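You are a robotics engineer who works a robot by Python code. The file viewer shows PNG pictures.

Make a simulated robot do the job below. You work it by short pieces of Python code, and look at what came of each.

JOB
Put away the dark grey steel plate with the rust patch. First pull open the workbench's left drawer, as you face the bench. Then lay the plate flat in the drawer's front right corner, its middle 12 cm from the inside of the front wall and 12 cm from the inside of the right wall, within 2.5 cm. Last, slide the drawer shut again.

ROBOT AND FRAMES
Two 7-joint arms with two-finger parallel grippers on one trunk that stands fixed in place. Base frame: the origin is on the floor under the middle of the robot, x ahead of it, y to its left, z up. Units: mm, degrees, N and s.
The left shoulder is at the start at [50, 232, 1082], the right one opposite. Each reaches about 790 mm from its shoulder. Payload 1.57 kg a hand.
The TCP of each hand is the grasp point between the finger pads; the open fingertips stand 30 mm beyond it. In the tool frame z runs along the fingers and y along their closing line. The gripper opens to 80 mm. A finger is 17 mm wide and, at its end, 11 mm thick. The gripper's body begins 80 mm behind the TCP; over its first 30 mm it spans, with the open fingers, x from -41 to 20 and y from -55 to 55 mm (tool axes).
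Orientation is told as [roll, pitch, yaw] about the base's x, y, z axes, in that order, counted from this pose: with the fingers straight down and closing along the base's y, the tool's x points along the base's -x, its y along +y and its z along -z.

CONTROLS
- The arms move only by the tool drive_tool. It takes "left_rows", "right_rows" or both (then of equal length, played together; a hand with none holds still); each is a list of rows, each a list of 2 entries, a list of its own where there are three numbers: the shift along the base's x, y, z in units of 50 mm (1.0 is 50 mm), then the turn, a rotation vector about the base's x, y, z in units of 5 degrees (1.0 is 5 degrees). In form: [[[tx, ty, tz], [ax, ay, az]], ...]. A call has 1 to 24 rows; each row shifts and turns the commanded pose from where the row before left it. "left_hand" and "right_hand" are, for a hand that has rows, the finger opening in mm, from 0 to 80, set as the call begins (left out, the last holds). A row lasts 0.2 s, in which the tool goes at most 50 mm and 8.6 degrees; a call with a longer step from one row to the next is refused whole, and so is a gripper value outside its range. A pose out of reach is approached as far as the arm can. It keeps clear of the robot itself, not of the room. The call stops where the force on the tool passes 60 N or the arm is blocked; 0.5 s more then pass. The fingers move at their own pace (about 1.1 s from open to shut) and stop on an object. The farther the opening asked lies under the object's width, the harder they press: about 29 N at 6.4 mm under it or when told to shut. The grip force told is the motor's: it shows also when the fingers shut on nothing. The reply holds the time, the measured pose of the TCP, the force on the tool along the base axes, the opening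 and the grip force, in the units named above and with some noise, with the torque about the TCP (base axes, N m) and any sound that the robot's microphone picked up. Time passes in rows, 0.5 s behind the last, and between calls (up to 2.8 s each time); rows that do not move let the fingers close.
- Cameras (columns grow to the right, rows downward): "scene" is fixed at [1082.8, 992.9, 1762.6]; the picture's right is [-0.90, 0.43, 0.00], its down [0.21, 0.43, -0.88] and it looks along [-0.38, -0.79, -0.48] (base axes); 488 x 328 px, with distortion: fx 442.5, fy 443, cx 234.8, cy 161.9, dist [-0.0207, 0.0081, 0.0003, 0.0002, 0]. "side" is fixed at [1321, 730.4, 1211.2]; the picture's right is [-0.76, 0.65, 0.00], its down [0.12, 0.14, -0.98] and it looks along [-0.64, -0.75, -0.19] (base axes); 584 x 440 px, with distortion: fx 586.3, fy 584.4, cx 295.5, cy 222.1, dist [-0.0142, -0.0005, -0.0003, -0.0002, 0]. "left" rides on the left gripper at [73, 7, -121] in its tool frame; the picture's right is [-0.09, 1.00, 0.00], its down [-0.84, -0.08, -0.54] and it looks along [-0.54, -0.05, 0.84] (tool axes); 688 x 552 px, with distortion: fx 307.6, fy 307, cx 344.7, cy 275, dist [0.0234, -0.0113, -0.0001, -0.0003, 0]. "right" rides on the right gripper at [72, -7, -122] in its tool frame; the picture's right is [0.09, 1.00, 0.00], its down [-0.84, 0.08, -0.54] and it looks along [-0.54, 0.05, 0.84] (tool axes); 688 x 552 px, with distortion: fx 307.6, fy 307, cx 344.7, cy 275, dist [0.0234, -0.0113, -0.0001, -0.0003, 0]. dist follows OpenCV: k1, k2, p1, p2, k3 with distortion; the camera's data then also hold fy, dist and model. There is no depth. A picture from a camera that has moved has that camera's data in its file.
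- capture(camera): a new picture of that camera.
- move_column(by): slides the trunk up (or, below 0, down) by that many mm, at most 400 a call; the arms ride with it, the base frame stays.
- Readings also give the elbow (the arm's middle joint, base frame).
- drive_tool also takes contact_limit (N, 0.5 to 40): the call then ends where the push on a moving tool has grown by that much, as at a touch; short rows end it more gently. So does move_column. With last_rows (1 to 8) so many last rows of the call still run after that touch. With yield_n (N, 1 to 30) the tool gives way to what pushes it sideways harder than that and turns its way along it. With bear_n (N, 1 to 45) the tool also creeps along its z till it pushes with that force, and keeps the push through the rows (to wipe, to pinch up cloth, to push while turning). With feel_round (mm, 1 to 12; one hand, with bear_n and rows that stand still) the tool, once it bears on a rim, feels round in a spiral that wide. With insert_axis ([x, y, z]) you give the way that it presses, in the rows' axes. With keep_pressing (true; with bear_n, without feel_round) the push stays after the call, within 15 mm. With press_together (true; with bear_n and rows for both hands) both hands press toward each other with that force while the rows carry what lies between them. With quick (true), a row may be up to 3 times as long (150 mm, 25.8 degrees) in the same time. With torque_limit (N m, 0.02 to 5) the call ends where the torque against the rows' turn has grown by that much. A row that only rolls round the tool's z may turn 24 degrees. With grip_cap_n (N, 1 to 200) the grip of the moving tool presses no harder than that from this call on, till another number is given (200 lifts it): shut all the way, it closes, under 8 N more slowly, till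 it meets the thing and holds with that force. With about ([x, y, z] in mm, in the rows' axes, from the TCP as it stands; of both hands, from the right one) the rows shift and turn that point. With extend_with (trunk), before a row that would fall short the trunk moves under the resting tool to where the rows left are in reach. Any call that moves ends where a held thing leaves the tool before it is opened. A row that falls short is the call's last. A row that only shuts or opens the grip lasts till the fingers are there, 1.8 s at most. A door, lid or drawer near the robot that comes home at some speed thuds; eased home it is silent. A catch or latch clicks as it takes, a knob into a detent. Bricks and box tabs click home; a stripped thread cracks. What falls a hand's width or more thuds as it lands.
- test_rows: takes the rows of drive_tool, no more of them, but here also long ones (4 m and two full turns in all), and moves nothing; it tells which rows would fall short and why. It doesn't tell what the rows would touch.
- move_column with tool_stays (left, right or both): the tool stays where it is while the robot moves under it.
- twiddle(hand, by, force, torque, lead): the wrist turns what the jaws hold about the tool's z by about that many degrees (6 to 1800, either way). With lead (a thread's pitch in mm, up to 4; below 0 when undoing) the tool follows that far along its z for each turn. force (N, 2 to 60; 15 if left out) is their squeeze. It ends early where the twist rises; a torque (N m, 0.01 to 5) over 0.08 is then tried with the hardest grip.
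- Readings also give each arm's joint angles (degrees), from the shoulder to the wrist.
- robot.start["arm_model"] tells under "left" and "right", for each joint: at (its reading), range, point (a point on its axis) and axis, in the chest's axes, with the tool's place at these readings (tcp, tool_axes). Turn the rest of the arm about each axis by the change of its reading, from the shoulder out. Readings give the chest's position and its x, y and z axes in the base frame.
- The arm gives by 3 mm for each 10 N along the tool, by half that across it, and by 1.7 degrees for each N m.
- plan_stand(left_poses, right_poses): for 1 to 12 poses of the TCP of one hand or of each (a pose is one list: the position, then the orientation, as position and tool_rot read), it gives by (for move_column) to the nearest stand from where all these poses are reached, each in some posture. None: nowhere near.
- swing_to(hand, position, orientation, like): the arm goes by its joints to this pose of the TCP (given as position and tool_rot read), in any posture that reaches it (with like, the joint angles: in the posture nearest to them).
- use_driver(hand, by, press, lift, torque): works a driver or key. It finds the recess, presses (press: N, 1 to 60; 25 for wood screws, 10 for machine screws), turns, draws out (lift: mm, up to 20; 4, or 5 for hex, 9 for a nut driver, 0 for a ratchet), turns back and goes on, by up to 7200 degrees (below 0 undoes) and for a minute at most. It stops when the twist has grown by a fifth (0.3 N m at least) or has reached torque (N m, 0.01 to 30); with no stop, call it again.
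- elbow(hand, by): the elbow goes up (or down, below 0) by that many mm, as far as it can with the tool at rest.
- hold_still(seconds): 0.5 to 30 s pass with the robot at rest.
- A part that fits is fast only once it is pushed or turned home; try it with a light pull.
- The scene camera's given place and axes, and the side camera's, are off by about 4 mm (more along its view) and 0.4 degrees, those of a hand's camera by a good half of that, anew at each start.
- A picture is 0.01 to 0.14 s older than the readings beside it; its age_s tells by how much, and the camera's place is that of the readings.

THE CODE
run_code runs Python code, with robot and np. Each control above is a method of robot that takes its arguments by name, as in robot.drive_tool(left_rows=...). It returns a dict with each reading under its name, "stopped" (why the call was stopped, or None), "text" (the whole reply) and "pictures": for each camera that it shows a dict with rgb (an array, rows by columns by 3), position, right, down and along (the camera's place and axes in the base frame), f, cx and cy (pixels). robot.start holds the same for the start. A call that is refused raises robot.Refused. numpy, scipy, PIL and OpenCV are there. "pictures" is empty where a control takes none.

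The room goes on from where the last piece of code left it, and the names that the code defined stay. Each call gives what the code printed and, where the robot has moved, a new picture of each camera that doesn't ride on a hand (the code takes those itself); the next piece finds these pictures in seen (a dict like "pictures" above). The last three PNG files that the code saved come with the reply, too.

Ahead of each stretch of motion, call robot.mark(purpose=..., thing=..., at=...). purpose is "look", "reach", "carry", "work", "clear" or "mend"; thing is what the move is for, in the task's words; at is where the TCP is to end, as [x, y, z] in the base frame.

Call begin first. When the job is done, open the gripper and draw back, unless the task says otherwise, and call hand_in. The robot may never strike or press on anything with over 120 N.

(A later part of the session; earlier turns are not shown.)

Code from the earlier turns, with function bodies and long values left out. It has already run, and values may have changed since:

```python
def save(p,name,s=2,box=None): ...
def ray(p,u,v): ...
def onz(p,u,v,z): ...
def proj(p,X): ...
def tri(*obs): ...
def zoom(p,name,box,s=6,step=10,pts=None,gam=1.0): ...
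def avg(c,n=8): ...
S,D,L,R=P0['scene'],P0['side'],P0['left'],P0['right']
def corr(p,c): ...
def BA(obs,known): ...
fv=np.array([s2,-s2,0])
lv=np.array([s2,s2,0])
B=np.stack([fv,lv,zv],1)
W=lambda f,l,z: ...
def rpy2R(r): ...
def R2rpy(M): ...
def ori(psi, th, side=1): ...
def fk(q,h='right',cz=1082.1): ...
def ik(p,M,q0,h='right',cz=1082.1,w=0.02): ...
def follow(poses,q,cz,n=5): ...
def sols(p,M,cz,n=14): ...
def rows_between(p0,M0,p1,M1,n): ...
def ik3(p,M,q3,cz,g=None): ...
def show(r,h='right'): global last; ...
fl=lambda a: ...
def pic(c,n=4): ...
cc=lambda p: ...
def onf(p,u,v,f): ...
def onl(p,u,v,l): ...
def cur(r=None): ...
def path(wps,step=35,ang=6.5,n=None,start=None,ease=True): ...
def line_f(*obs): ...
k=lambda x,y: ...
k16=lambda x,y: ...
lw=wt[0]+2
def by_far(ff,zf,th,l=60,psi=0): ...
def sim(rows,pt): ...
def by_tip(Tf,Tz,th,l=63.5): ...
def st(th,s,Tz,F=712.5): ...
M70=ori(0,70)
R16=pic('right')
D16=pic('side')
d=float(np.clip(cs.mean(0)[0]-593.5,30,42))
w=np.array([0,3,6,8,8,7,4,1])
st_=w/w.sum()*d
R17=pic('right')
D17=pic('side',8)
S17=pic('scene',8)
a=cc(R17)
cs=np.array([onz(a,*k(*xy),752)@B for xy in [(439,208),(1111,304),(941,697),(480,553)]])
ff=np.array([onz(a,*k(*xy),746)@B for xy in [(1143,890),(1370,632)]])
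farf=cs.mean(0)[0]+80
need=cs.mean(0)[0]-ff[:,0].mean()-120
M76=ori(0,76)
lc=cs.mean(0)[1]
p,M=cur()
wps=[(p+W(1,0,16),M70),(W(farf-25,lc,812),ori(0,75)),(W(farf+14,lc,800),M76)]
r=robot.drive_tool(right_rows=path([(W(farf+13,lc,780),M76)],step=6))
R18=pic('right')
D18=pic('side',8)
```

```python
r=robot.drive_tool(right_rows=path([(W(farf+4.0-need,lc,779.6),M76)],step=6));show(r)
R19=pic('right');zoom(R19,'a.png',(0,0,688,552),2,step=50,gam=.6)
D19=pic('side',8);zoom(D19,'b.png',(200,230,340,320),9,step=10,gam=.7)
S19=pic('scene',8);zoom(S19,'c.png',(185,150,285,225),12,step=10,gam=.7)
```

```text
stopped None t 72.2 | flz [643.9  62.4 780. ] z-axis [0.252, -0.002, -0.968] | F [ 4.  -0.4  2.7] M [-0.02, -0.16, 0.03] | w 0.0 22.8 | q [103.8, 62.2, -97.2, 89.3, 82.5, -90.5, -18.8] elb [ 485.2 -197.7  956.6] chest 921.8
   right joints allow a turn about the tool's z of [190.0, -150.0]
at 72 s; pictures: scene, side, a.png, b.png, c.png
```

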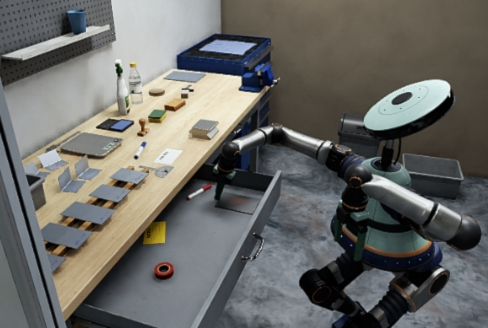

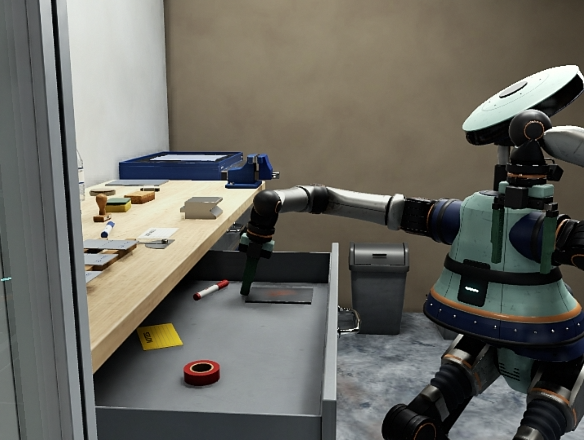

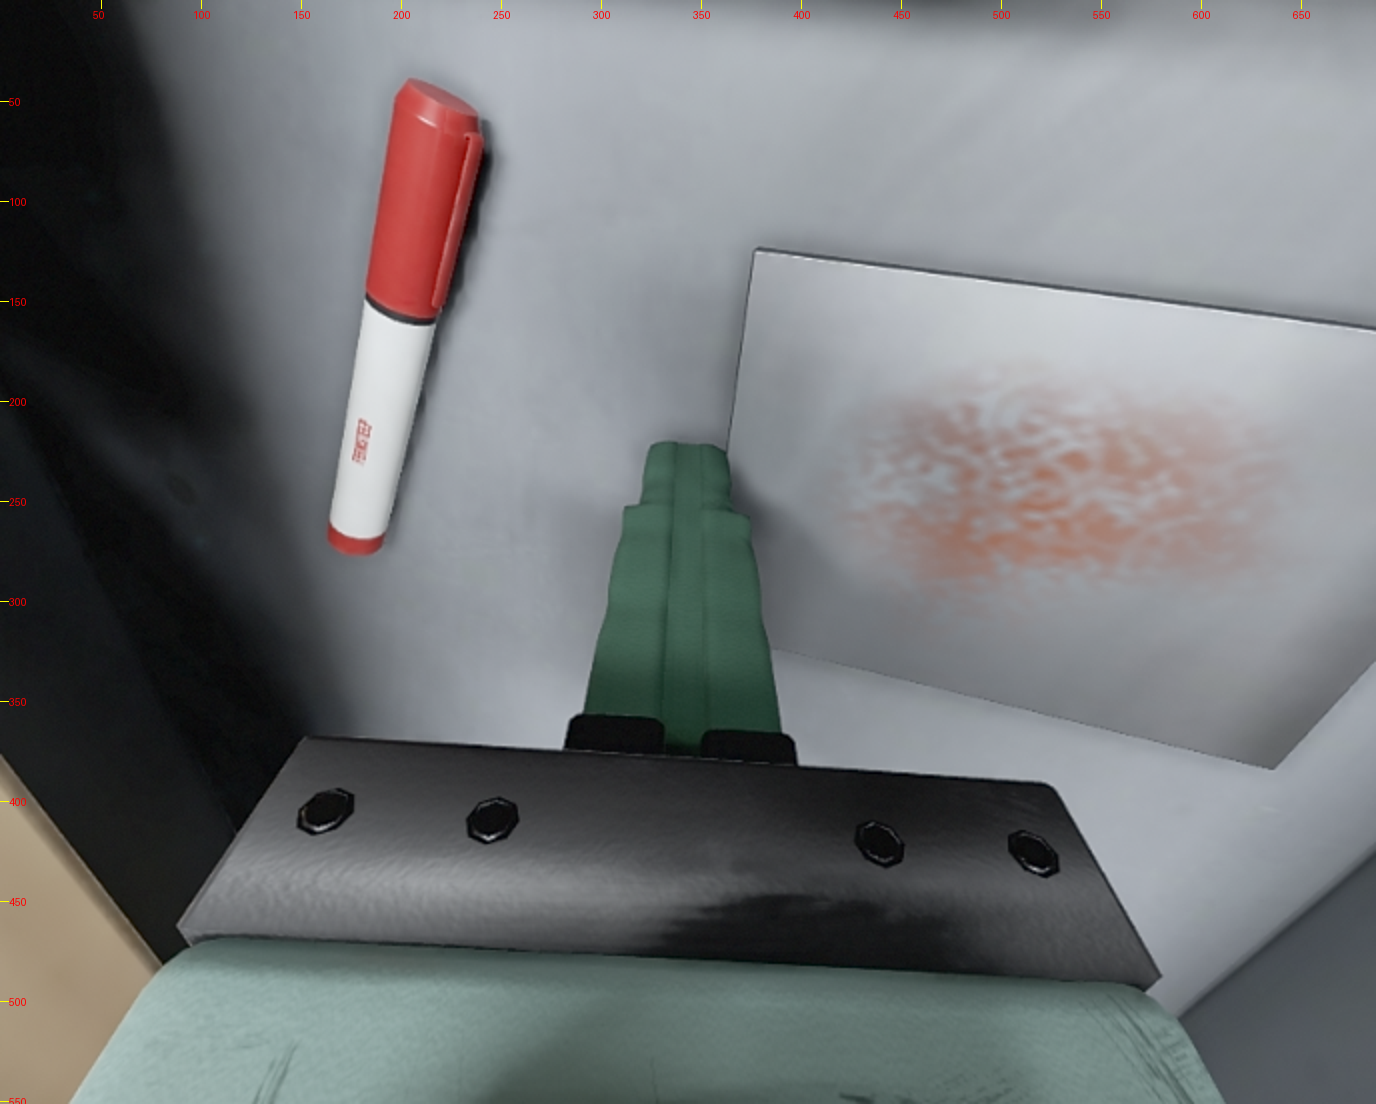

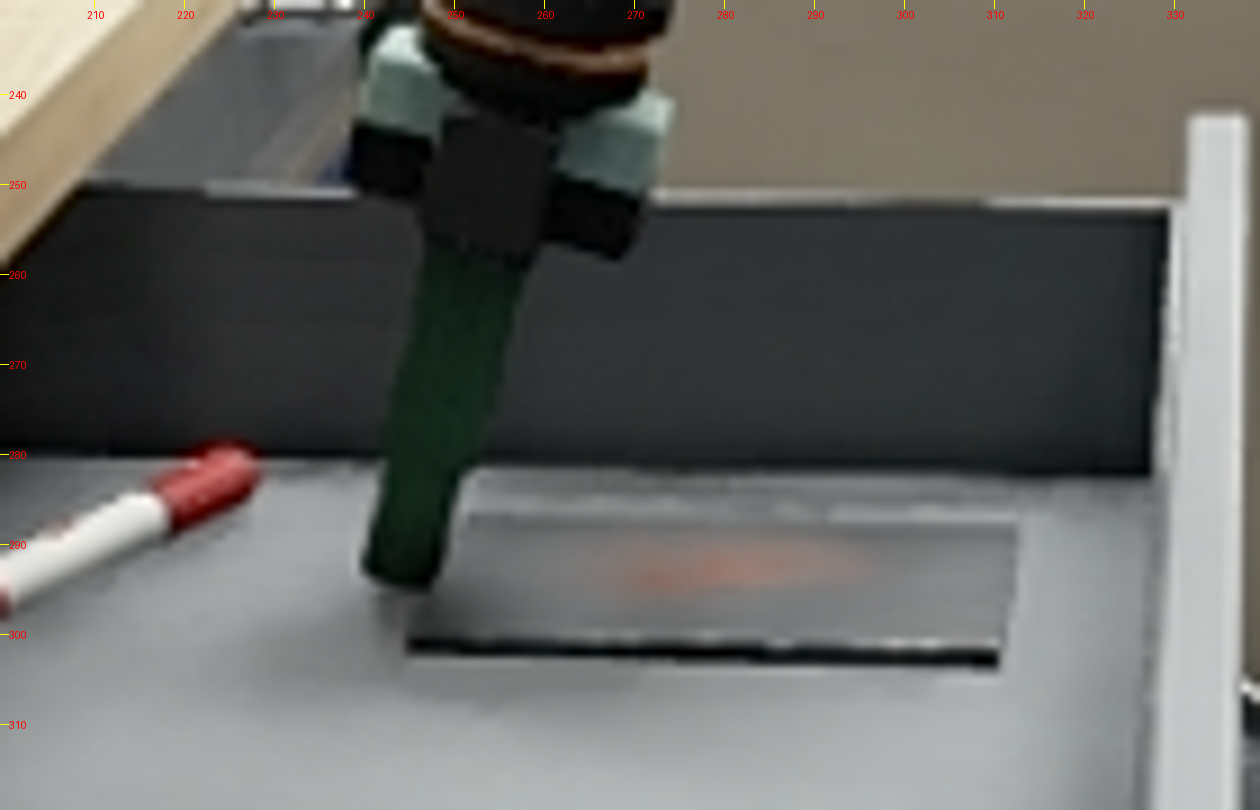

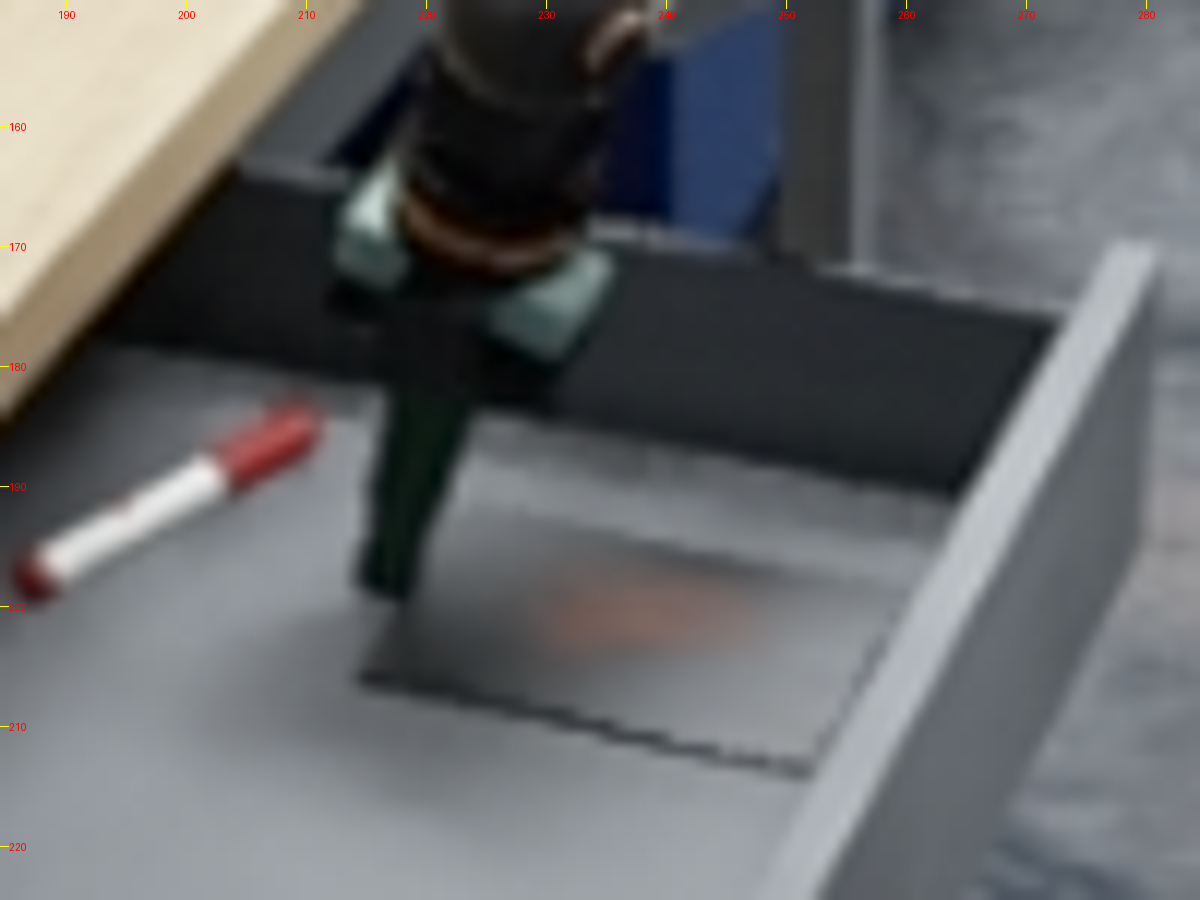

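```python
a,d,s=cc(R19),cc(D19),cc(S19)
c=(onz(a,*k(754,250),752)+onz(a,*k(1273,769),752))@B/2
ff=np.array([onz(a,*k(*xy),746)@B for xy in [(1190,1010),(1370,858)]])
print('hand cam: centre',c,'from front',c[0]-ff[:,0].mean(),'from right',c[1]-lw)
cs=np.array([onz(d,u,v,752)@B for u,v in [(251.5,286.3),(312.5,287.5),(310.5,301.5),(244.6,300.2)]]);cor=onz(d,327.3,282.3,746)@B
print('side cam',cs.mean(0),cor,cs.mean(0)-cor)
print('scene: left edge',onz(s,214.3,205.5,752)@B,onz(s,250,212.8,752)@B,'wall',onz(s,240,186.2,746)@B)
fo=(onz(d,338,242.3,856)@B)[0];print('front outer',fo)
def tip(f,l,z,psi,th):
    M=ori(psi,th);return W(f,l,z)-M@np.array([0,0,30]),M
p,M=cur()
wps=[(p+W(6,0,14),M76),(W(620,82,885),ori(5,66)),(W(480,180,935),ori(28,50)),tip(398,247,888,41,38),tip(394,255,808,42,30)]
rows=path(wps,step=28,ang=5.5);print(sim(rows,[0,0,30]))
endp=tip(770,255,800,20,5)
rows2=path([endp],n=24,start=wps[-1])
print(robot.test_rows(right_rows=rows+rows_between(*wps[-1],*tip(795,255,800,20,5),24-len(rows)))['text'])
g=np.array(last['right_joint angles'])
for p,M in wps+[tip(500,255,806,36,23),tip(620,255,803,29,15),endp]:
    for q3 in (-95,-115):
        q,e=ik3(p,M,q3,922,g);pts=fk(q,cz=922)[2];print(q,round(e,1),pts[3]@B,pts[5]@B)
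```

```text
hand cam: centre [561.8  60.9 752. ] from front 122.80458056387403 from right 119.74768208161585
side cam [561.1  62.8 752. ] [444.7 -61.7 746. ] [116.3 124.5   6. ]
scene: left edge [638.7 118.  752. ] [488.8 117.4 752. ] wall [592.9 -63.  746. ]
front outer 417.3711742770114
[[657.1  62.4 763.4]
 [655.5  64.6 791.4]
 [648.6  70.2 821.1]
 [638.8  77.8 846.5]
 [628.1  86.5 862.2]
 [613.1  99.1 874.5]
 [594.  115.  885.7]
 [572.  133.  895.5]
 [548.3 151.7 903.4]
 [524.2 170.  909. ]
 [500.9 186.5 911.8]
 [475.9 202.1 911.4]
 [446.3 218.6 907.5]
 [418.9 233.6 900.9]
 [401.  244.3 892.1]
 [396.6 249.2 879.8]
 [394.8 252.4 856.4]
 [394.  254.5 825.1]
 [394.  255.  808. ]]
every row is in reach
[103.9  61.5 -95.   86.5  83.  -92.7 -21. ] 0.0 [ 484.5 -196.3  958.1] [599.1  62.4 997.8]
[ 117.9   59.6 -115.    86.5   90.6  -85.3  -20.6] 0.0 [ 478.3 -196.4  991.4] [599.1  62.4 997.8]
[115.8  59.2 -95.   94.8  81.2 -99.4 -18.1] 0.0 [ 478.5 -192.8  993.7] [ 534.9   74.6 1076.8]
[ 130.4   57.1 -115.    94.8   88.6  -91.3  -17.4] 0.0 [ 465.5 -198.4 1029.2] [ 534.9   74.6 1076.8]
[125.4  46.5 -95.  115.9  80.9 -94.5  -6.9] 0.0 [ 466.6 -144.1 1046.5] [ 360.8  116.6 1095.9]
[ 142.2   43.2 -115.   115.9   88.4  -81.9   -5.7] 0.0 [ 435.9 -159.  1096. ] [ 360.8  116.6 1095.9]
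[122.8  33.5 -95.  129.9  68.1 -91.6   9.8] 0.0 [ 456.   -79.  1059.3] [ 255.3  122.9 1035.8]
[ 143.3   28.8 -115.   129.8 -104.5   73.8  195.6] 0.0 [ 406.1 -100.2 1130.8] [ 255.3  122.9 1035.8]
[  97.4   30.7  -95.   137.4   36.1 -103.6   14.7] 0.0 [478.6 -38.3 954. ] [239.5 115.9 928. ]
[ 120.3   25.2 -115.   137.4   45.6  -89.5   31. ] 0.0 [ 447.1  -35.6 1052.8] [239.5 115.9 928. ]
[ 89.9  43.6 -95.  129.7  20.1 -93.3   5.6] 0.0 [ 493.4 -101.9  920. ] [321.3 125.2 899.8]
[ 108.8   39.8 -115.   129.7   26.6  -87.3   19.3] 0.0 [484.1 -91.3 990.4] [321.3 125.2 899.8]
[ 84.8  49.  -95.  113.2   7.3 -79.3   4.3] 0.0 [ 493.9 -130.2  901.4] [417.2 142.6 865.1]
[ 101.1   46.  -115.   113.2   12.3  -77.3   16.1] 0.0 [ 492.5 -117.7  955.6] [417.2 142.6 865.1]
[ 80.7  42.8 -95.   79.8  -5.6 -62.4  11.3] 0.0 [ 490.7 -100.1  883.3] [545.3 173.2 820.9]
[  93.1   40.4 -115.    79.8    0.8  -62.8   22.4] 0.0 [491.6 -86.8 926.2] [545.3 173.2 820.9]
at 72 s; pictures: scene, side
```

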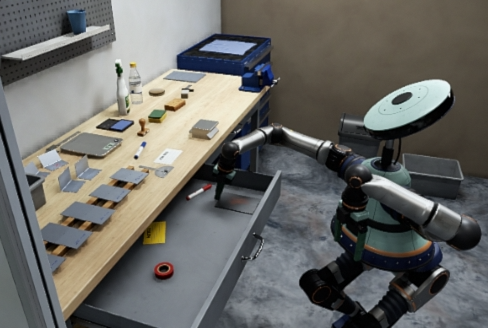

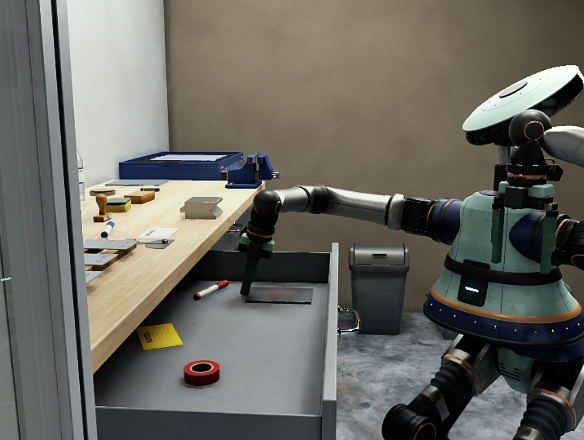

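```python
robot.mark(purpose='reach',thing="left drawer",at=fl(wps[-1][0]))
r=robot.drive_tool(right_rows=rows);show(r)
p,M=cur();print('tip',(p+M@[0,0,30])@B)
R20=pic('right');zoom(R20,'a.png',(0,0,688,552),1.5,step=50,gam=.6)
D20=pic('side',8);zoom(D20,'b.png',(170,180,450,380),4.5,step=10,gam=.7)
```

```text
stopped None t 76.4 | flz [372.7 237.7 822. ] z-axis [0.64, 0.579, -0.505] | F [-0.1  1.3 -0.4] M [-0.01, -0.01, 0.01] | w 0.0 22.5 | q [107.7, 29.0, -104.4, 137.3, 40.8, -97.6, 22.6] elb [467.1 -36.5 999.5] chest 922.2
   right joints allow a turn about the tool's z of [180.0, -240.0]
tip [391.9 255.  806.9]
at 76 s; pictures: scene, side, a.png, b.png
```

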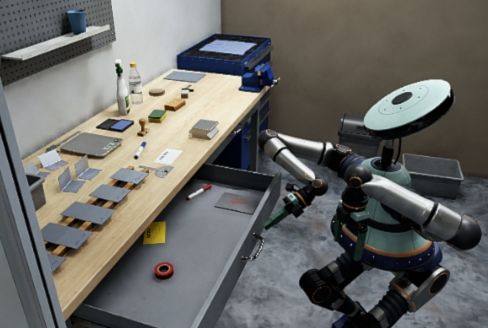

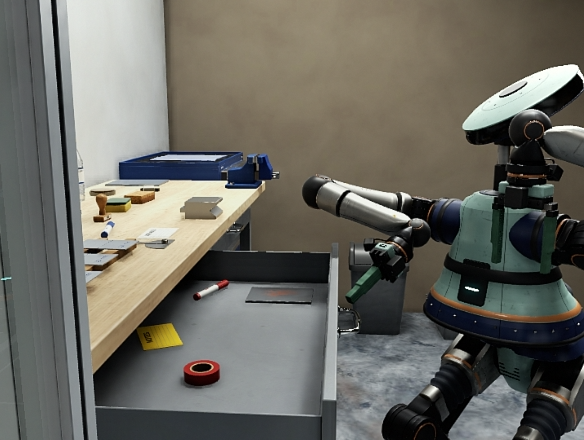

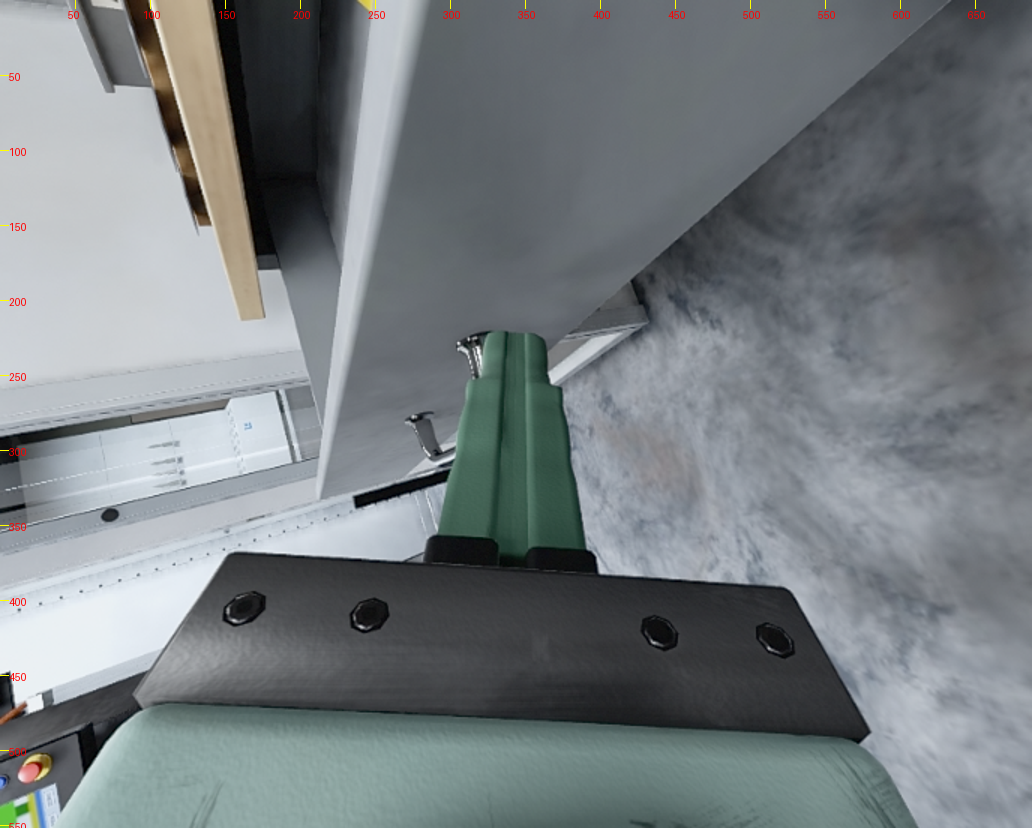

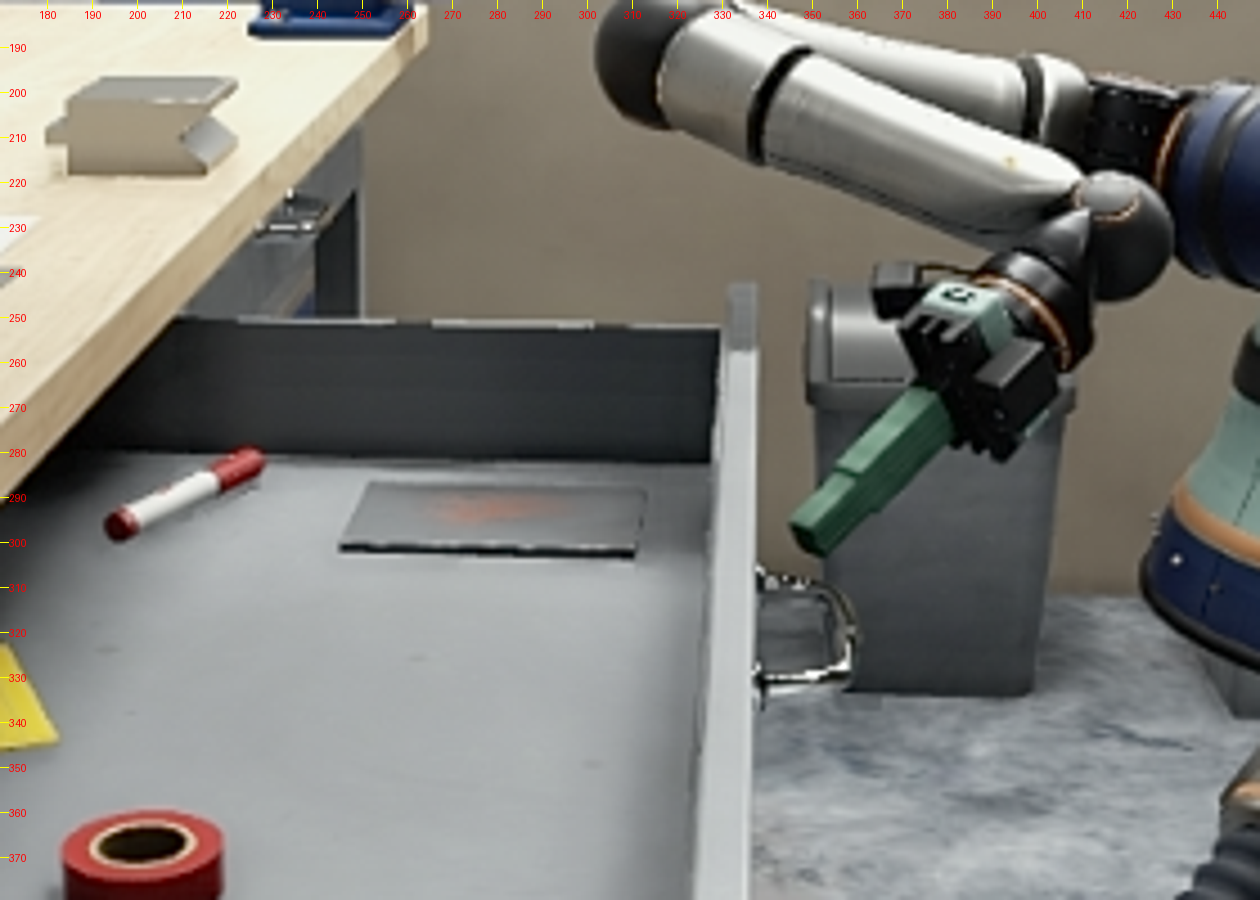

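```python
w=np.array([4,5,5,6,9,13,17]+[21]*13+[18,13,8,4.]);u=np.cumsum(w)/w.sum()
def rows_of(poses):
    p0,M0=cur();out=[]
    for p,M in poses:
        out+=rows_between(p0,M0,p,M,1);p0,M0=p,M
    return out
poses=[tip(392+(764-392)*x,255,807-5*x,42-22*x,30.3-24*x) for x in u]
rows=rows_of(poses)
t=robot.test_rows(right_rows=rows)['text'];print(t)
if 'every' in t:
    robot.mark(purpose='work',thing="left drawer",at=fl(tip(791,255,802,20,6)[0]))
    r=robot.drive_tool(right_rows=rows);show(r)
    p,M=cur();print('tip',(p+M@[0,0,30])@B)
    if r['stopped'] is None:
        r=robot.drive_tool(right_rows=[[fl(fv*3/50),[0,0,0]]]*13,contact_limit=14);show(r)
        p,M=cur();print('tip',(p+M@[0,0,30])@B)
R21=pic('right');zoom(R21,'a.png',(0,0,688,552),1.5,step=50,gam=.6)
D21=pic('side',8);zoom(D21,'b.png',(80,230,260,400),6,gam=0.6)
```

```text
every row is in reach
stopped None t 81.5 | flz [733.3 246.1 806.4] z-axis [0.933, 0.342, -0.106] | F [-5.   1.6  2.8] M [0.01, -0.08, 0.06] | w 0.0 22.6 | q [96.1, 39.9, -118.4, 81.8, 3.8, -63.5, 22.6] elb [490.7 -84.3 938.3] chest 922.4
   right joints allow a turn about the tool's z of [240.0, -210.0]
tip [761.3 256.4 803.2]
stopped stopped in row 12 (right hand): the force on the tool changed by as much as was asked; the commanded pose now lies on the row's line, as far along as the tool got t 84.4 | flz [762.5 245.7 802.9] z-axis [0.935, 0.337, -0.113] | F [-2.9 -1.9 -1. ] M [-0.01, -0.0, -0.04] | w 0.0 22.9 | q [95.9, 38.5, -119.4, 74.8, 4.7, -57.9, 23.1] elb [489.2 -78.6 934.2] chest 922.2
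   right joints allow a turn about the tool's z of [270.0, -210.0]
   heard click
   stopped in row 12 (right hand) the force on the tool changed by as much as was asked; the commanded pose now lies on the row's line, as far along as the tool got
tip [790.5 255.8 799.5]
at 84 s; pictures: scene, side, a.png, b.png
```

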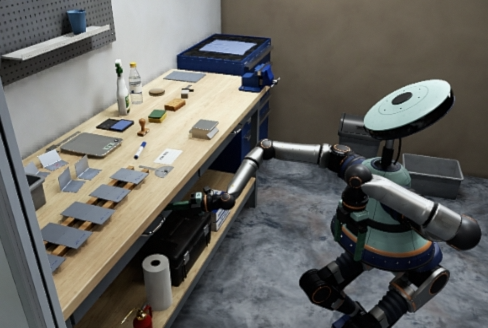

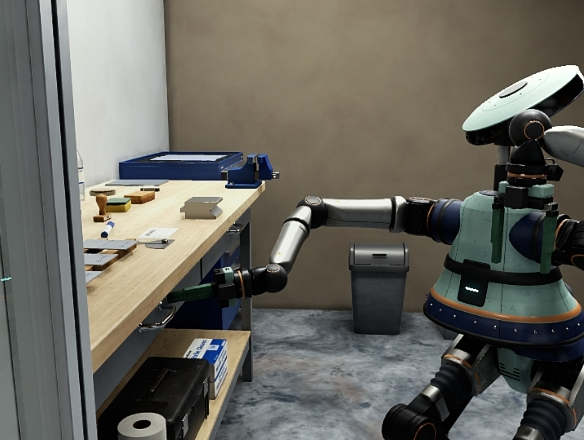

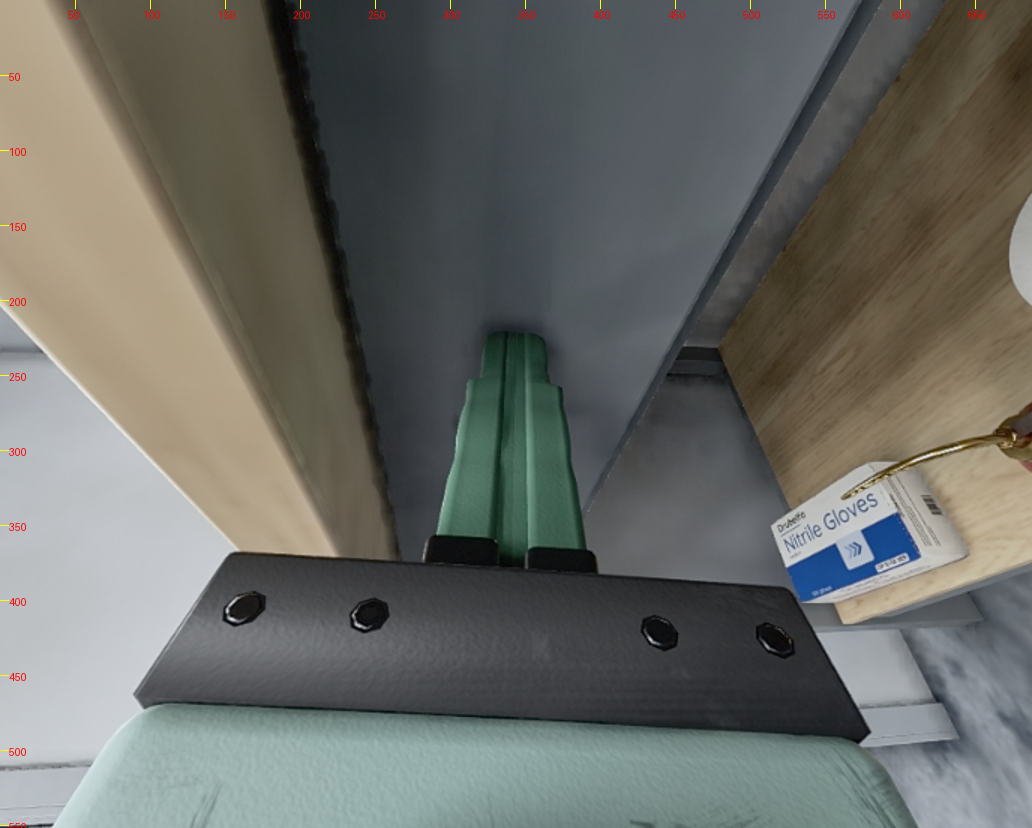

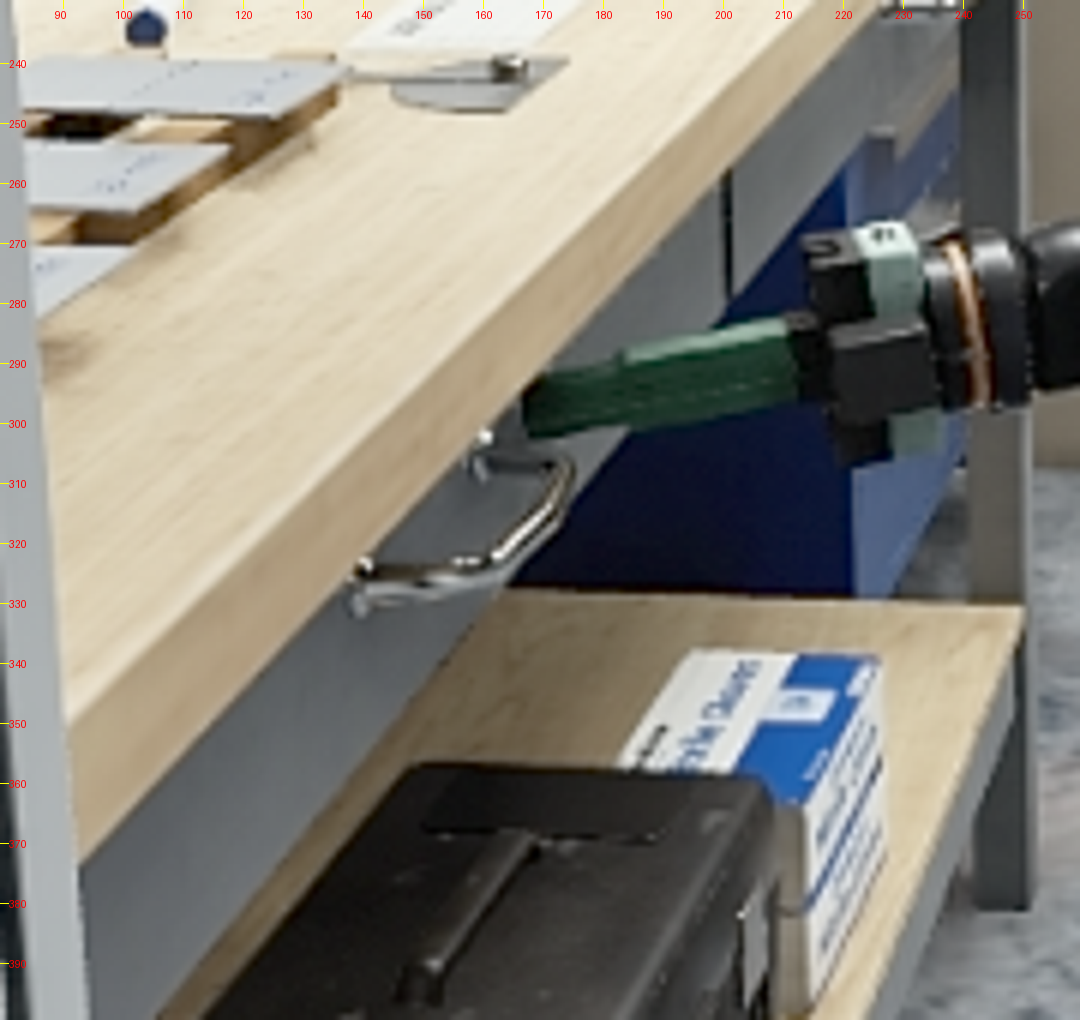

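```python
p,M=cur();pe=W(610,200,825)
robot.mark(purpose='clear',thing="left drawer",at=fl(pe))
r=robot.drive_tool(right_rows=path([(W(685,222,804),M),(pe,M)],step=32),right_hand=80);show(r)
S22=pic('scene',8);D22=pic('side',8)
save(np.hstack([S['rgb'][:,:290],S22['rgb'][:,:290]]),'a.png',2.6)
save(np.hstack([np.clip(np.abs(S['rgb']-S22['rgb'])*3,0,255)[:,:290],np.clip(np.abs(D['rgb']-D22['rgb'])*3,0,255)[112:,60:300]]),'b.png',2.6)
```

```text
stopped None t 86.2 | flz [610.1 199.8 828.4] z-axis [0.933, 0.342, -0.106] | F [ 1.2 -0.5  0.2] M [0.06, 0.03, 0.03] | w 80.1 0.0 | q [102.0, 47.4, -119.3, 115.8, 4.7, -89.0, 21.5] elb [ 490.9 -126.6  954.3] chest 922.7
   right joints allow a turn about the tool's z of [230.0, -210.0]
at 86 s; pictures: scene, side, a.png, b.png
```

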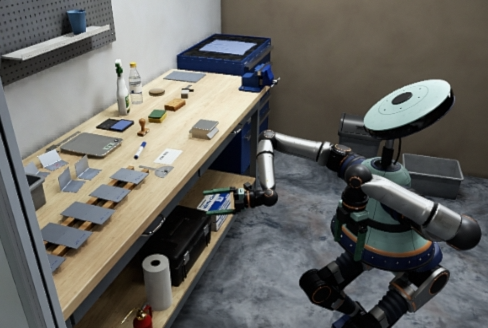

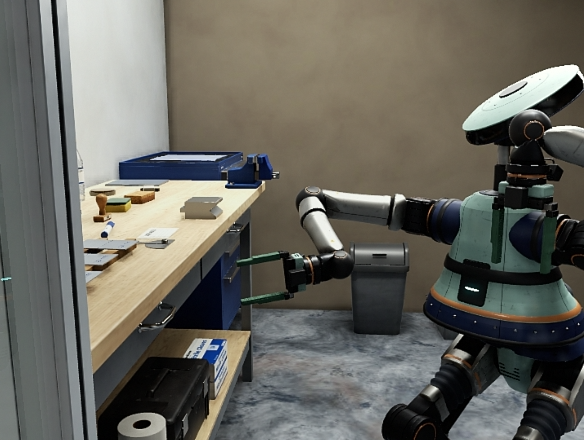

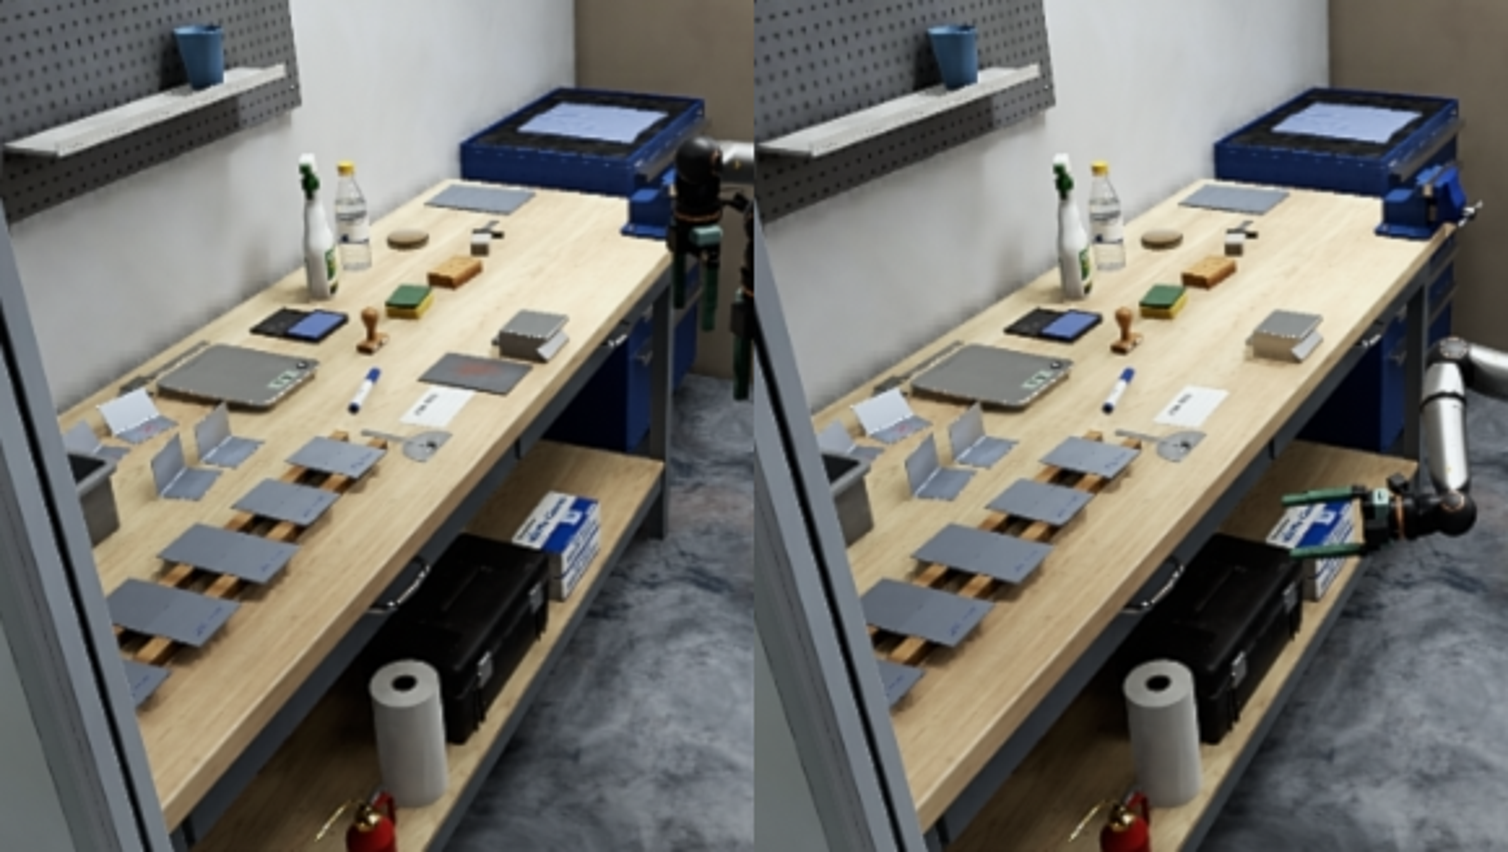

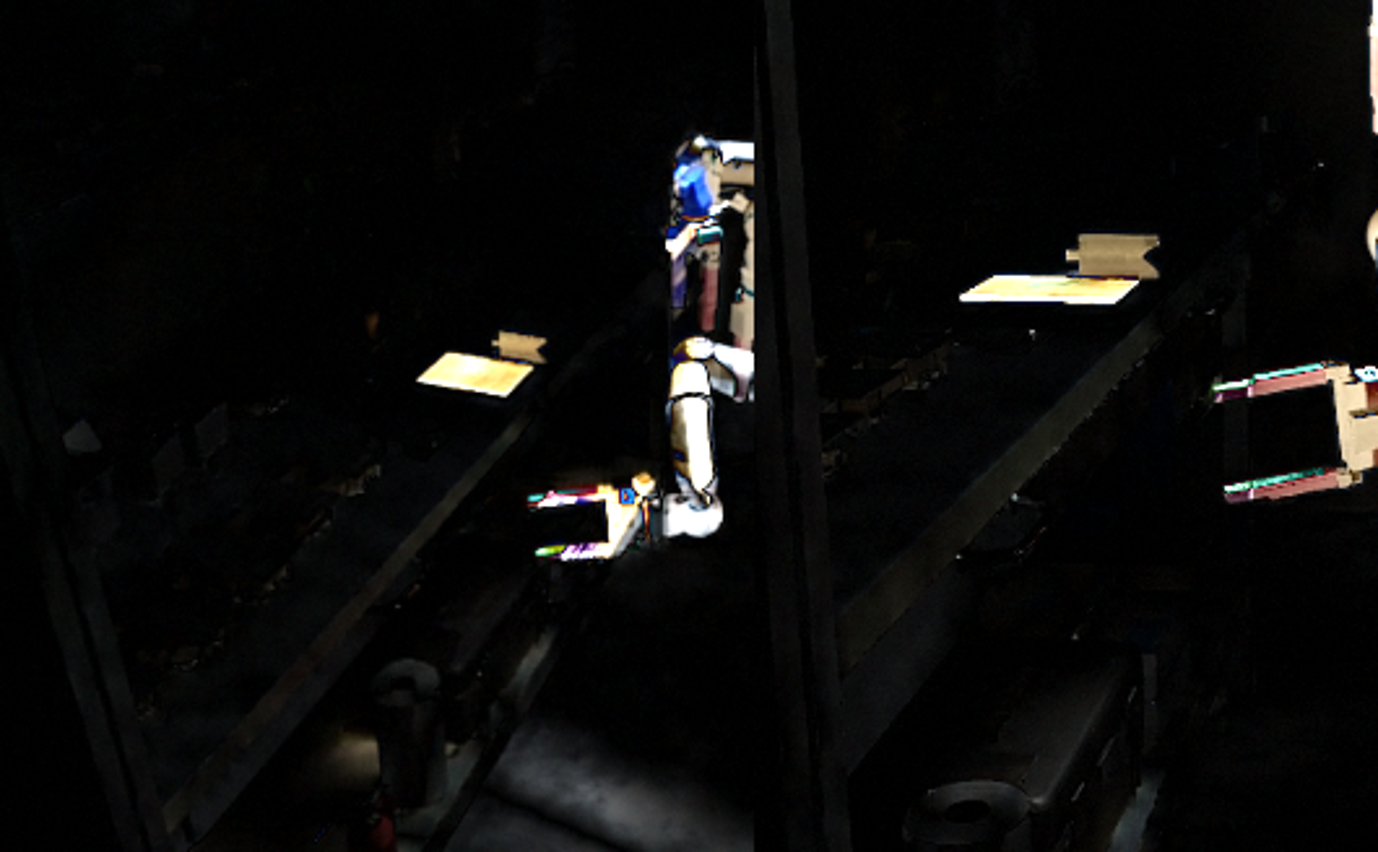

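Request:
hand_in()

```text
Handed in.
```

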